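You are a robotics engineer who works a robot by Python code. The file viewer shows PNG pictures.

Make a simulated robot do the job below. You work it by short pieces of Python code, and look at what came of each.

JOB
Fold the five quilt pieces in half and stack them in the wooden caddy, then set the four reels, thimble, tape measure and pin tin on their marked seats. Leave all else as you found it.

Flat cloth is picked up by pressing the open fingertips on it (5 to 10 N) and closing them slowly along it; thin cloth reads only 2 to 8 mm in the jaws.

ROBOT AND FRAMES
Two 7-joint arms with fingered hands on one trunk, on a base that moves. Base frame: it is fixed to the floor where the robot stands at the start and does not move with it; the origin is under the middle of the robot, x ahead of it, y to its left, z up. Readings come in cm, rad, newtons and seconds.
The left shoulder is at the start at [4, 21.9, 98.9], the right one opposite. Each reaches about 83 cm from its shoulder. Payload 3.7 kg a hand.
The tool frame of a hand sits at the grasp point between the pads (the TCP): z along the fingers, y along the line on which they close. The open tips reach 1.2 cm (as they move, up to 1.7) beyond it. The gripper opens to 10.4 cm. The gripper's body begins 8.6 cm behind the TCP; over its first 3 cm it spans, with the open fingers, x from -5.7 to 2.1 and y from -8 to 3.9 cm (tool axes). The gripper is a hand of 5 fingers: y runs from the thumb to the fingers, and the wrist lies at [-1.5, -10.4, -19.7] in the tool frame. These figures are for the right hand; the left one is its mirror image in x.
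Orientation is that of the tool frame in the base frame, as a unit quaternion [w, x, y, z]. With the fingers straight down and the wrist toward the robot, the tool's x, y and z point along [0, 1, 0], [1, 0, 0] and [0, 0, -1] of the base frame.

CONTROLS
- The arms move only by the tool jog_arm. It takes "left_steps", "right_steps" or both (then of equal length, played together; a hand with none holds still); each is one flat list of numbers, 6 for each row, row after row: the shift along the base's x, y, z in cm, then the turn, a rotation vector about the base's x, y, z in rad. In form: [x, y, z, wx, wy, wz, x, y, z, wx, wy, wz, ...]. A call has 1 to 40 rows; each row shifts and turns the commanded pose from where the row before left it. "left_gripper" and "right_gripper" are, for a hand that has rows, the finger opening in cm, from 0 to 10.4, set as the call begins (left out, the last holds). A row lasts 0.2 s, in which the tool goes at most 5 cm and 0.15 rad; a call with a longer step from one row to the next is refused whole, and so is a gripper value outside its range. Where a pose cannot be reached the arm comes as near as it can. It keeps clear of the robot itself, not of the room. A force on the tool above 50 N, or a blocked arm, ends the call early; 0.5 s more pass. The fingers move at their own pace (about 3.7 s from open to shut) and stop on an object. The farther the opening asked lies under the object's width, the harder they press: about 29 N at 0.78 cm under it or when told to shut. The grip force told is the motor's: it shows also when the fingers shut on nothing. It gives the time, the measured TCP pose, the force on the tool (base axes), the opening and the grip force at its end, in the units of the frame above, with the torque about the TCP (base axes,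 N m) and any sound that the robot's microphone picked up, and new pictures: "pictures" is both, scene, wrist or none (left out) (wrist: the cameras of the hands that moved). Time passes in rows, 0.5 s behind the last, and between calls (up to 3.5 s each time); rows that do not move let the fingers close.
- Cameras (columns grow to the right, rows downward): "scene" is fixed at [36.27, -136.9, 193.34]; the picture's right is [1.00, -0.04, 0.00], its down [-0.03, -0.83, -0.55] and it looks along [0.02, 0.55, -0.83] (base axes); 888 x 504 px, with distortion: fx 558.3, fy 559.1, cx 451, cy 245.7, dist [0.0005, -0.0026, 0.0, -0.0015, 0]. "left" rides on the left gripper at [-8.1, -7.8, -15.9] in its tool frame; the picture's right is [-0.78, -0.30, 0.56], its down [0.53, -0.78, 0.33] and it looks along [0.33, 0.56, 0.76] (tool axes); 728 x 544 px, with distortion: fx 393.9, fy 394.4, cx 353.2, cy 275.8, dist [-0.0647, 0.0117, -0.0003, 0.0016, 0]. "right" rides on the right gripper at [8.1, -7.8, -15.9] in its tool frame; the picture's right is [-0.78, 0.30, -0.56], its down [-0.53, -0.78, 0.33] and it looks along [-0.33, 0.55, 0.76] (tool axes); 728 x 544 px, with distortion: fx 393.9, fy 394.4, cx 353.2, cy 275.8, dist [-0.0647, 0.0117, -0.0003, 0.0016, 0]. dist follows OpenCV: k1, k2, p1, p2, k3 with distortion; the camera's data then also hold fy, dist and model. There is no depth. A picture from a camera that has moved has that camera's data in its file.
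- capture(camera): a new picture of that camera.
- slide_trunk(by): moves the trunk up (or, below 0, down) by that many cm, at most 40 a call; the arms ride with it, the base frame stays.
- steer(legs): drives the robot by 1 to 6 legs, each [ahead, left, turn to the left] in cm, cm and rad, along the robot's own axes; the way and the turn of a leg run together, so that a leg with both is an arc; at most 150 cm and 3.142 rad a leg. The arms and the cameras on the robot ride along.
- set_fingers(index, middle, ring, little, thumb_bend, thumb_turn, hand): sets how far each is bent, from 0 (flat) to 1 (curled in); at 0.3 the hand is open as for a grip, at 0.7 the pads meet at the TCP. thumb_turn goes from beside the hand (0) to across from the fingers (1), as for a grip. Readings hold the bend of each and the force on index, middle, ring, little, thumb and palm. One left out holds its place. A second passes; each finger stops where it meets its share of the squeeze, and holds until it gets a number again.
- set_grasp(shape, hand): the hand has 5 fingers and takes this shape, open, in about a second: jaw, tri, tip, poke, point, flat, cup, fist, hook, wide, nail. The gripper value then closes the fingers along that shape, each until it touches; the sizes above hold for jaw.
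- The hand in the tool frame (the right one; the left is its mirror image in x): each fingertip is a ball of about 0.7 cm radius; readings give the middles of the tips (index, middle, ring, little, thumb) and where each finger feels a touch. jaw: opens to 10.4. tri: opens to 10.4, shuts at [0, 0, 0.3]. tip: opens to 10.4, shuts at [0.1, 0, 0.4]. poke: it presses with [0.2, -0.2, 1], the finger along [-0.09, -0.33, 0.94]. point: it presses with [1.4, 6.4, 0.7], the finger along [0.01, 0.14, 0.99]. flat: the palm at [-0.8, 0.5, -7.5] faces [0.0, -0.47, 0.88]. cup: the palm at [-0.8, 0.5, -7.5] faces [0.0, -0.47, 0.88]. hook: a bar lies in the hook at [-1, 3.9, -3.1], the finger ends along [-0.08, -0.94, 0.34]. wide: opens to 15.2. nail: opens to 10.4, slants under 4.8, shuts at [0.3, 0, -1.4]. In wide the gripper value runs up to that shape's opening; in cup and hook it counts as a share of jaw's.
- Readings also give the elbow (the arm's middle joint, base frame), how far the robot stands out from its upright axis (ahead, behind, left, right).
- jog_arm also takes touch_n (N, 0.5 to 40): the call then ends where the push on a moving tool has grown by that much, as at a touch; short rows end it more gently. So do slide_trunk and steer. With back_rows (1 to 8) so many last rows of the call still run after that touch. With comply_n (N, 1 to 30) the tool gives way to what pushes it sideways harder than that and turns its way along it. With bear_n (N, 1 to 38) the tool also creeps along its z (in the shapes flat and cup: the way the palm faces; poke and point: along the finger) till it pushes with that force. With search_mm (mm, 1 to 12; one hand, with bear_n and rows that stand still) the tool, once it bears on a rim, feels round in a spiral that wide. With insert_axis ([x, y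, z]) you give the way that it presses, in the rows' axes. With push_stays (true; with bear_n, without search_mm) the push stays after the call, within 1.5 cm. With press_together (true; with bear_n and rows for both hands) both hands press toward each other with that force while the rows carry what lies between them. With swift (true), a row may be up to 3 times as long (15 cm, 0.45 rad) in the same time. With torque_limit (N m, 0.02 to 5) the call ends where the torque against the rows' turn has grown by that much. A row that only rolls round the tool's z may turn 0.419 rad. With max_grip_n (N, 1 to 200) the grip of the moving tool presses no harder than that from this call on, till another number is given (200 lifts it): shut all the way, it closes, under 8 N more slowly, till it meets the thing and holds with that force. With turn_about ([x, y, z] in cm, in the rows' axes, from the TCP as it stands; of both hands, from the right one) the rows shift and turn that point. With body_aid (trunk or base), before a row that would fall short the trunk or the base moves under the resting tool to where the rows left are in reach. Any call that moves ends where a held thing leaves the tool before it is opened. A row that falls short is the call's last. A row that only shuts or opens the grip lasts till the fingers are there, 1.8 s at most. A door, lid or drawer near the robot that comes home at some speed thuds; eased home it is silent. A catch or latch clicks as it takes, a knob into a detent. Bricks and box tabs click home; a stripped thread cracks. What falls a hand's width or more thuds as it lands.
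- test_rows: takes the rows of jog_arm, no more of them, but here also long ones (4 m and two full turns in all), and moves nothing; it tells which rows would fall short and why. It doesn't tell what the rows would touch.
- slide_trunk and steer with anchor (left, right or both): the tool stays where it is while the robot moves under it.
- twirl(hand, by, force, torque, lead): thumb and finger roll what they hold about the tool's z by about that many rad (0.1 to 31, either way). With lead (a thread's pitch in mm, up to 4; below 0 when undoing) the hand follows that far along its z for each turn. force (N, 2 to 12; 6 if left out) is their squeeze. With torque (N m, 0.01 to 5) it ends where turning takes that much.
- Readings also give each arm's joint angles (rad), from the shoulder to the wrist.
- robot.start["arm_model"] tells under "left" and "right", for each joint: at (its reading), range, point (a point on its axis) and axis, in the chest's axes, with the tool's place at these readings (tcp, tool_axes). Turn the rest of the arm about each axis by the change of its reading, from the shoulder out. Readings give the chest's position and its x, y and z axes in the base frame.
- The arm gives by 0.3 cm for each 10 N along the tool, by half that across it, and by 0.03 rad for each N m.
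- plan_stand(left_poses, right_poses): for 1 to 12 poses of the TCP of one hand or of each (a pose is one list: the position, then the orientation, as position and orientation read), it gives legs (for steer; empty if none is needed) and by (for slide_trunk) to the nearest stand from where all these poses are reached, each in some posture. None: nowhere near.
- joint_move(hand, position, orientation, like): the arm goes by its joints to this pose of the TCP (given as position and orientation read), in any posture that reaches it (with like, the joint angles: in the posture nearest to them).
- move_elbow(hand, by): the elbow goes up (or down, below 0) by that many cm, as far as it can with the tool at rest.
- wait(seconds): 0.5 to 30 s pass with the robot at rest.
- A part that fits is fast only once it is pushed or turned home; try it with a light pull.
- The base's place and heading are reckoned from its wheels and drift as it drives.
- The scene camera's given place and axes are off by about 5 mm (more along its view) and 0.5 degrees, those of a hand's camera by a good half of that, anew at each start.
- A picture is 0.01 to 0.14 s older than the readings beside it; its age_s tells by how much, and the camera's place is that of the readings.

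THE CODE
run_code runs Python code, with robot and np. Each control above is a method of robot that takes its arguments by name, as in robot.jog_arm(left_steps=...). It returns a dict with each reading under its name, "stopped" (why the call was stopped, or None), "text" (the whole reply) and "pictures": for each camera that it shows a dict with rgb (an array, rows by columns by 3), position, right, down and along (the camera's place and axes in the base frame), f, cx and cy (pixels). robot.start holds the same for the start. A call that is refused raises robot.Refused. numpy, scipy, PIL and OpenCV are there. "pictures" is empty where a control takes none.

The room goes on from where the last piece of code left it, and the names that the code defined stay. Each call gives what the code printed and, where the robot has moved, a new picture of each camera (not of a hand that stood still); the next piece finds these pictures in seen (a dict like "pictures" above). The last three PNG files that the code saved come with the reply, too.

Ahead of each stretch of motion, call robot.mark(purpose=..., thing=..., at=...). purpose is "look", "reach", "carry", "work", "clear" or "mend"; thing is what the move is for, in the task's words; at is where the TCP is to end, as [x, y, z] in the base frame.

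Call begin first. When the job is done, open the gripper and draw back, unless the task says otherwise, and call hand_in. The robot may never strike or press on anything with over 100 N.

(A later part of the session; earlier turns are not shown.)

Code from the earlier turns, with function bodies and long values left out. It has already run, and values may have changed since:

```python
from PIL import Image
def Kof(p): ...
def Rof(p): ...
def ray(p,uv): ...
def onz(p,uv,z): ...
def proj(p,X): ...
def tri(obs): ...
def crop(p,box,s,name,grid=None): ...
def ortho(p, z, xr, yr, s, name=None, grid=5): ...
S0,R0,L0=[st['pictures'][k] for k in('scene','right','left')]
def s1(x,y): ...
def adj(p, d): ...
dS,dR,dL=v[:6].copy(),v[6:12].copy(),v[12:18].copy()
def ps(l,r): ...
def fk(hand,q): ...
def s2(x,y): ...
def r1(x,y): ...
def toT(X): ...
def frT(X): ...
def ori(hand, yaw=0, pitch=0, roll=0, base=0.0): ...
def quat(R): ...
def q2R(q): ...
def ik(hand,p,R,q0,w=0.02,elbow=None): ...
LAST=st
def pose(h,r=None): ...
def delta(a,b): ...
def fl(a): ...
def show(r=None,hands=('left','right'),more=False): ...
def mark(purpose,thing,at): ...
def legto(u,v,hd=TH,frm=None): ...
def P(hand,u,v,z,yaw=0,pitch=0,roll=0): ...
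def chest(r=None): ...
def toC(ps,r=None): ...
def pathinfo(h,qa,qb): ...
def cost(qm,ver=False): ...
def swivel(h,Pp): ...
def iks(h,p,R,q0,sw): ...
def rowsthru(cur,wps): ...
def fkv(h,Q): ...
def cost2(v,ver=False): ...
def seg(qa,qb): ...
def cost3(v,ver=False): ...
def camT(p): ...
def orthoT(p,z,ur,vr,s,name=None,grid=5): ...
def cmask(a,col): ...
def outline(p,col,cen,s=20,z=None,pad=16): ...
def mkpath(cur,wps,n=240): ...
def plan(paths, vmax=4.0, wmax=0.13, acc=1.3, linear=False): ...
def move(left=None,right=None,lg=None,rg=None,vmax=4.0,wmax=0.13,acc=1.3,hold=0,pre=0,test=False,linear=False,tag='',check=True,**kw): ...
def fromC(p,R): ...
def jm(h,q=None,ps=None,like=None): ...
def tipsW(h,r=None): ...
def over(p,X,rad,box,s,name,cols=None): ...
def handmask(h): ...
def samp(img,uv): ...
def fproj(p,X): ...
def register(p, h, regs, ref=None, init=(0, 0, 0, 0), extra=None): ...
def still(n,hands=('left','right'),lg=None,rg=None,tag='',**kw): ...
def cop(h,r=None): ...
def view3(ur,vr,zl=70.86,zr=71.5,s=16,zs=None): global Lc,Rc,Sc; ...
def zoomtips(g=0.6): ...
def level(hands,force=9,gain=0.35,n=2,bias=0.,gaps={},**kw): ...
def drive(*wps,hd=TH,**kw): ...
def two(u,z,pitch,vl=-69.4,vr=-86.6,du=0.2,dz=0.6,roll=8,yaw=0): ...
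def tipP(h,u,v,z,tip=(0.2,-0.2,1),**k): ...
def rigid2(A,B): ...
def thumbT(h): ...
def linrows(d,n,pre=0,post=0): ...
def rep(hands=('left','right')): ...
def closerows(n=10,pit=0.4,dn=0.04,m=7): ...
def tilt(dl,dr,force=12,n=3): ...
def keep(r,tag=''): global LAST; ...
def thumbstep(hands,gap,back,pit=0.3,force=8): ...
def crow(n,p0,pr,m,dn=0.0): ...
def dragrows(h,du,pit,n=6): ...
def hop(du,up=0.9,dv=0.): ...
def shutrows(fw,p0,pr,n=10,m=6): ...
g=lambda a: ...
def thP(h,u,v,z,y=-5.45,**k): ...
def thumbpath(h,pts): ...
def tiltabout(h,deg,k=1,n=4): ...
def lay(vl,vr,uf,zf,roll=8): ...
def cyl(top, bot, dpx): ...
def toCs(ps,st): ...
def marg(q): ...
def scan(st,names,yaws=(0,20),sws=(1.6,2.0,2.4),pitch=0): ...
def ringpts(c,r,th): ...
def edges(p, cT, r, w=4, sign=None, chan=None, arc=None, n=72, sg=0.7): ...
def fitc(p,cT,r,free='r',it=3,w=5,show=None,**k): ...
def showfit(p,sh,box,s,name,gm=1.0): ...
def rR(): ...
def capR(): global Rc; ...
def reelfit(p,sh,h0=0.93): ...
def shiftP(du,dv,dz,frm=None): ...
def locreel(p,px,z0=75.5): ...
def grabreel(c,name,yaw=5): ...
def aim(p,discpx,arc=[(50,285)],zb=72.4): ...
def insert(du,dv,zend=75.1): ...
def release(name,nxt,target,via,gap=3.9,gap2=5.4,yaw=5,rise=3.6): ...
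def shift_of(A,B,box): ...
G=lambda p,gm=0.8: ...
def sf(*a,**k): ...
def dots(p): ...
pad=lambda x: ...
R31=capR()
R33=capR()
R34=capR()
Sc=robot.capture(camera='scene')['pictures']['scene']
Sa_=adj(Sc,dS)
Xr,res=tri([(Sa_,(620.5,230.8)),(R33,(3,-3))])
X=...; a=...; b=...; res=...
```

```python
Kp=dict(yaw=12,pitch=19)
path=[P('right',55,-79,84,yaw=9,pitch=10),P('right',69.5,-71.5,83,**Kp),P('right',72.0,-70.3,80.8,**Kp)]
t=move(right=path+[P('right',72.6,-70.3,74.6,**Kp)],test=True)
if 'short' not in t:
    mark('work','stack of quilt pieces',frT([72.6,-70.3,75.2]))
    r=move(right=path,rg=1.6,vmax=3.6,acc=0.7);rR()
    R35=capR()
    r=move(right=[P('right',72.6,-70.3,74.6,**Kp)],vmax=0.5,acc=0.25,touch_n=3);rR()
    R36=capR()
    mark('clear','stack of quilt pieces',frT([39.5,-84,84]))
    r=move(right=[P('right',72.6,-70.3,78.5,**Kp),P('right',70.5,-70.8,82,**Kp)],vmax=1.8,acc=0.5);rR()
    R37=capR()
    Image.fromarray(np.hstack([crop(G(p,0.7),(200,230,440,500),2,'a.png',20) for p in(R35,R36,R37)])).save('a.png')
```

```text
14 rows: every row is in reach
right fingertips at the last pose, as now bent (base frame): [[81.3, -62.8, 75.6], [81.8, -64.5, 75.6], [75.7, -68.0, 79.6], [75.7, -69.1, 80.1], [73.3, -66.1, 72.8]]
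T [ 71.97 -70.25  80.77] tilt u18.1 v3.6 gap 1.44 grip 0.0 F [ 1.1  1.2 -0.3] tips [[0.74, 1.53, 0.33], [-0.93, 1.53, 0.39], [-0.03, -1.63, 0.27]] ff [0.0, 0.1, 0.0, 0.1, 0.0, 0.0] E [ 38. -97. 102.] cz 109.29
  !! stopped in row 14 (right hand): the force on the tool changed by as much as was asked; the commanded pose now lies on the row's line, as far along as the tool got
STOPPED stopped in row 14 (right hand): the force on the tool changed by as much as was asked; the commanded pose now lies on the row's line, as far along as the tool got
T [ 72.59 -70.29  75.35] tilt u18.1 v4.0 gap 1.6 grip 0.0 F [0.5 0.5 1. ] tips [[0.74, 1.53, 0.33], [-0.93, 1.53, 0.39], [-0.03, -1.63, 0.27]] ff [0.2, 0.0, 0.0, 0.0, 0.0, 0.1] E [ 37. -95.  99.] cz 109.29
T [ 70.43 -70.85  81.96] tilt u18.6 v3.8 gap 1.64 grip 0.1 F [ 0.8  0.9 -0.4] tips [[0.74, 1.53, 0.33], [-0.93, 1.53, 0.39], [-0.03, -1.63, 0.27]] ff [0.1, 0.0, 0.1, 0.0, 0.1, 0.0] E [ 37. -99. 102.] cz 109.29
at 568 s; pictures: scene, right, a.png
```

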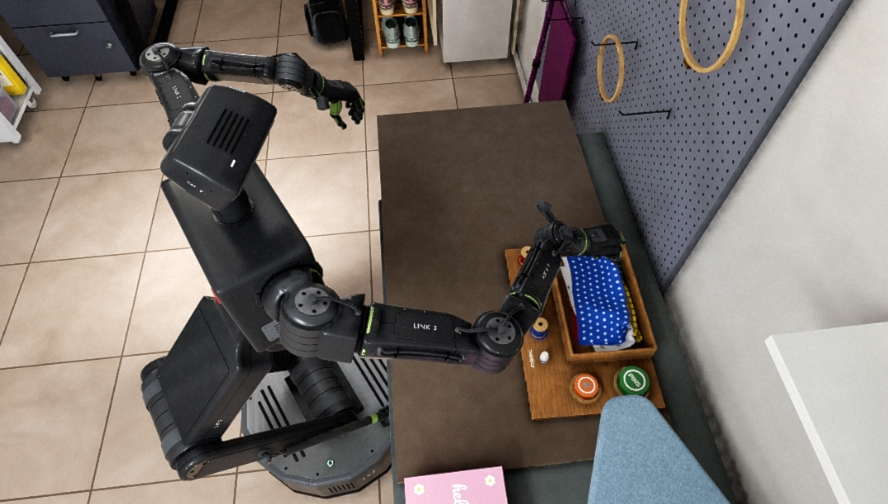

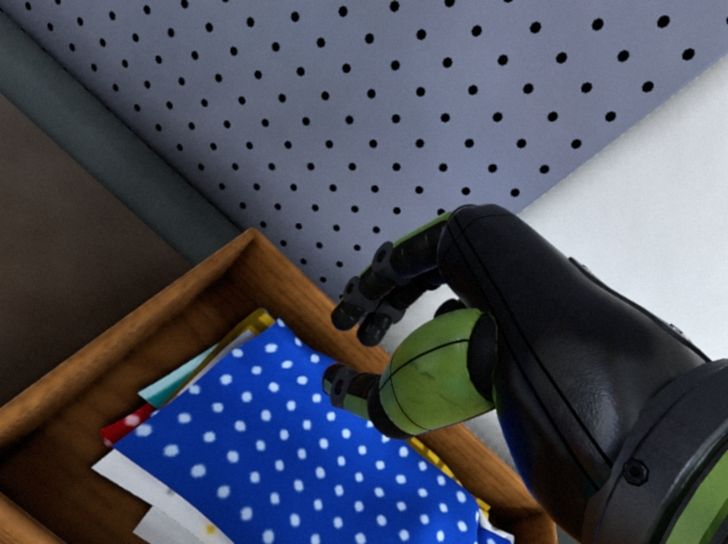

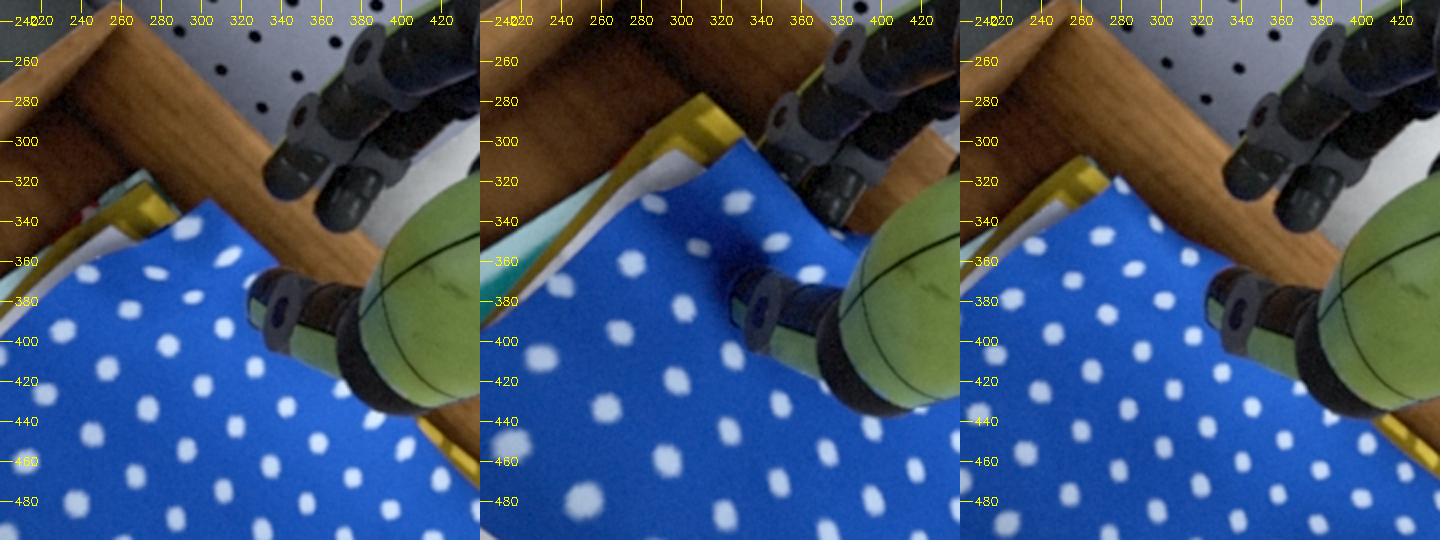

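```python
mark('clear','stack of quilt pieces',frT([37,-78,86]))
r=move(right=[P('right',58,-73.5,85.5,yaw=10,pitch=11),P('right',37,-76,85,yaw=5,pitch=0)],rg=8.0,vmax=3.8,acc=0.7);rR()
R38=capR();Sc=robot.capture(camera='scene')['pictures']['scene']
crop(Sc,(490,220,680,430),5,'a.png',20)
a=crop(G(R38,0.7),(280,40,520,280),3,'b.png',20);b=crop(G(R37,0.7),(160,210,400,450),3,'b.png',20);Image.fromarray(np.hstack([a,b])).save('b.png')
for n,box in[('near-left',(495,243,512,262)),('caddy far-left',(608,225,626,240)),('box',(402,470,505,494)),('iron',(595,400,700,470))]:
    print(n,shift_of(S0,Sc,box))
```

```text
T [ 37.04 -75.96  85.05] tilt u0.3 v0.3 gap 8.07 grip 0.1 F [ 1.   0.6 -0.2] tips [[0.79, 4.76, 0.38], [-0.88, 4.71, 0.35], [-0.05, -4.81, 0.27]] ff [0.1, 0.1, 0.0, 0.0, 0.0, 0.1] E [  36. -107.  103.] cz 109.3
near-left (array([ 3.67, -2.83]), 0.93)
caddy far-left (array([4.83, 0.17]), 0.92)
box (array([0., 0.]), 1.0)
iron (array([0., 0.]), 1.0)
at 571 s; pictures: scene, right, a.png, b.png
```

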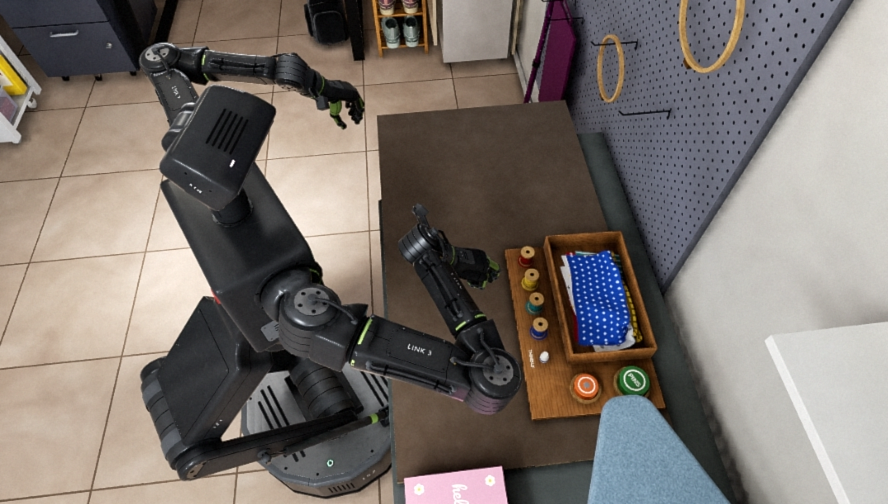

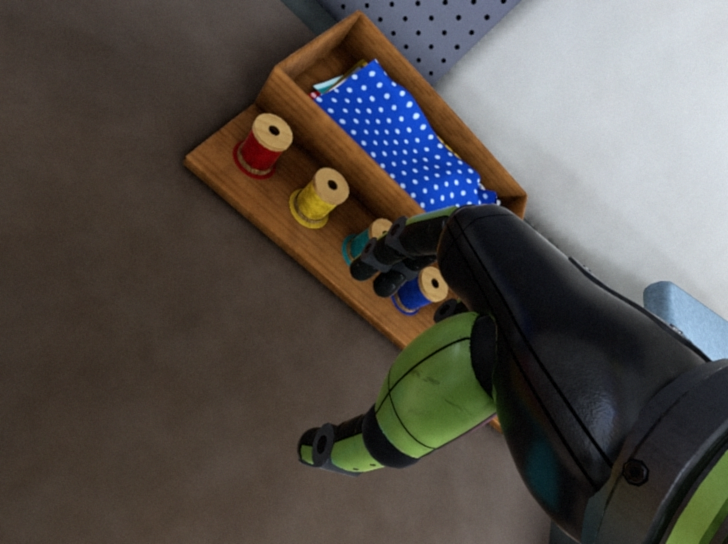

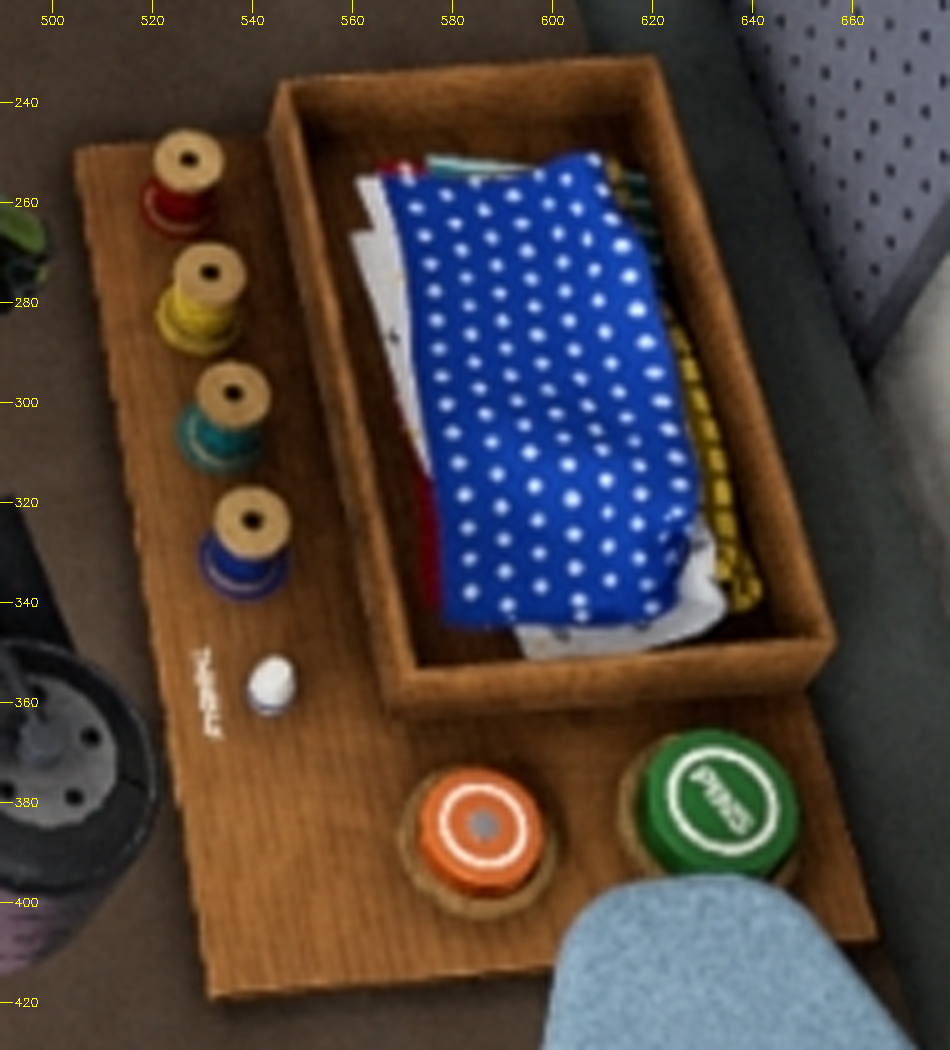

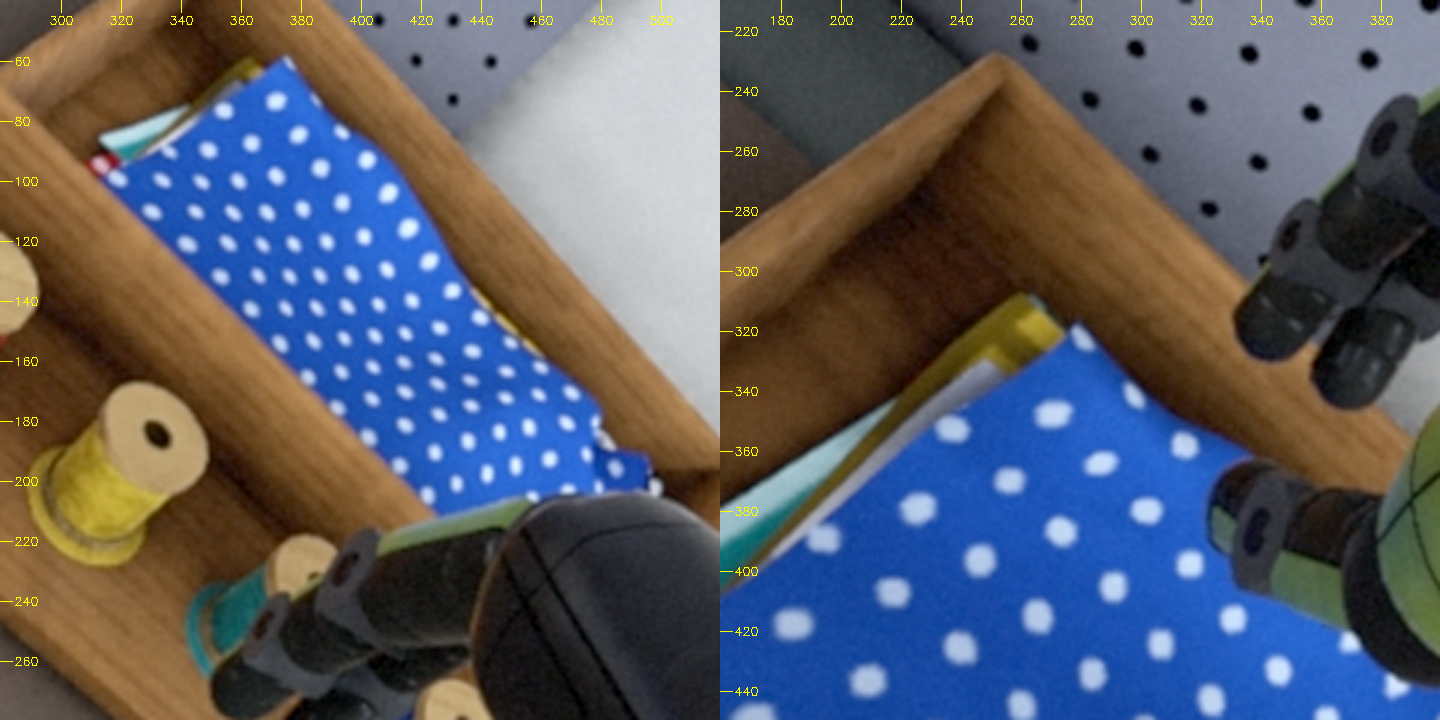

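```python
for n,a,b in[('blue corner',(375.5,58),(279,317)),('dot',(371.7,73.3),(271,347.5)),('dot',(393.5,83.7),(314.5,358)),('rim',(360,13),(252,227))]:
    X,res=tri([(R38,a),(R37,b)]);print(n,toT(X),res)
```

```text
blue corner [ 74.77 -67.85  76.5 ] [0.02 0.02]
dot [ 73.06 -68.63  75.73] [0.02 0.02]
dot [ 74.52 -71.39  75.93] [0.01 0.01]
rim [ 80.17 -62.66  76.43] [0.28 0.28]
at 571 s; pictures: none, as the robot has not moved
```

Request:
hand_in()

```text
Handed in.
```

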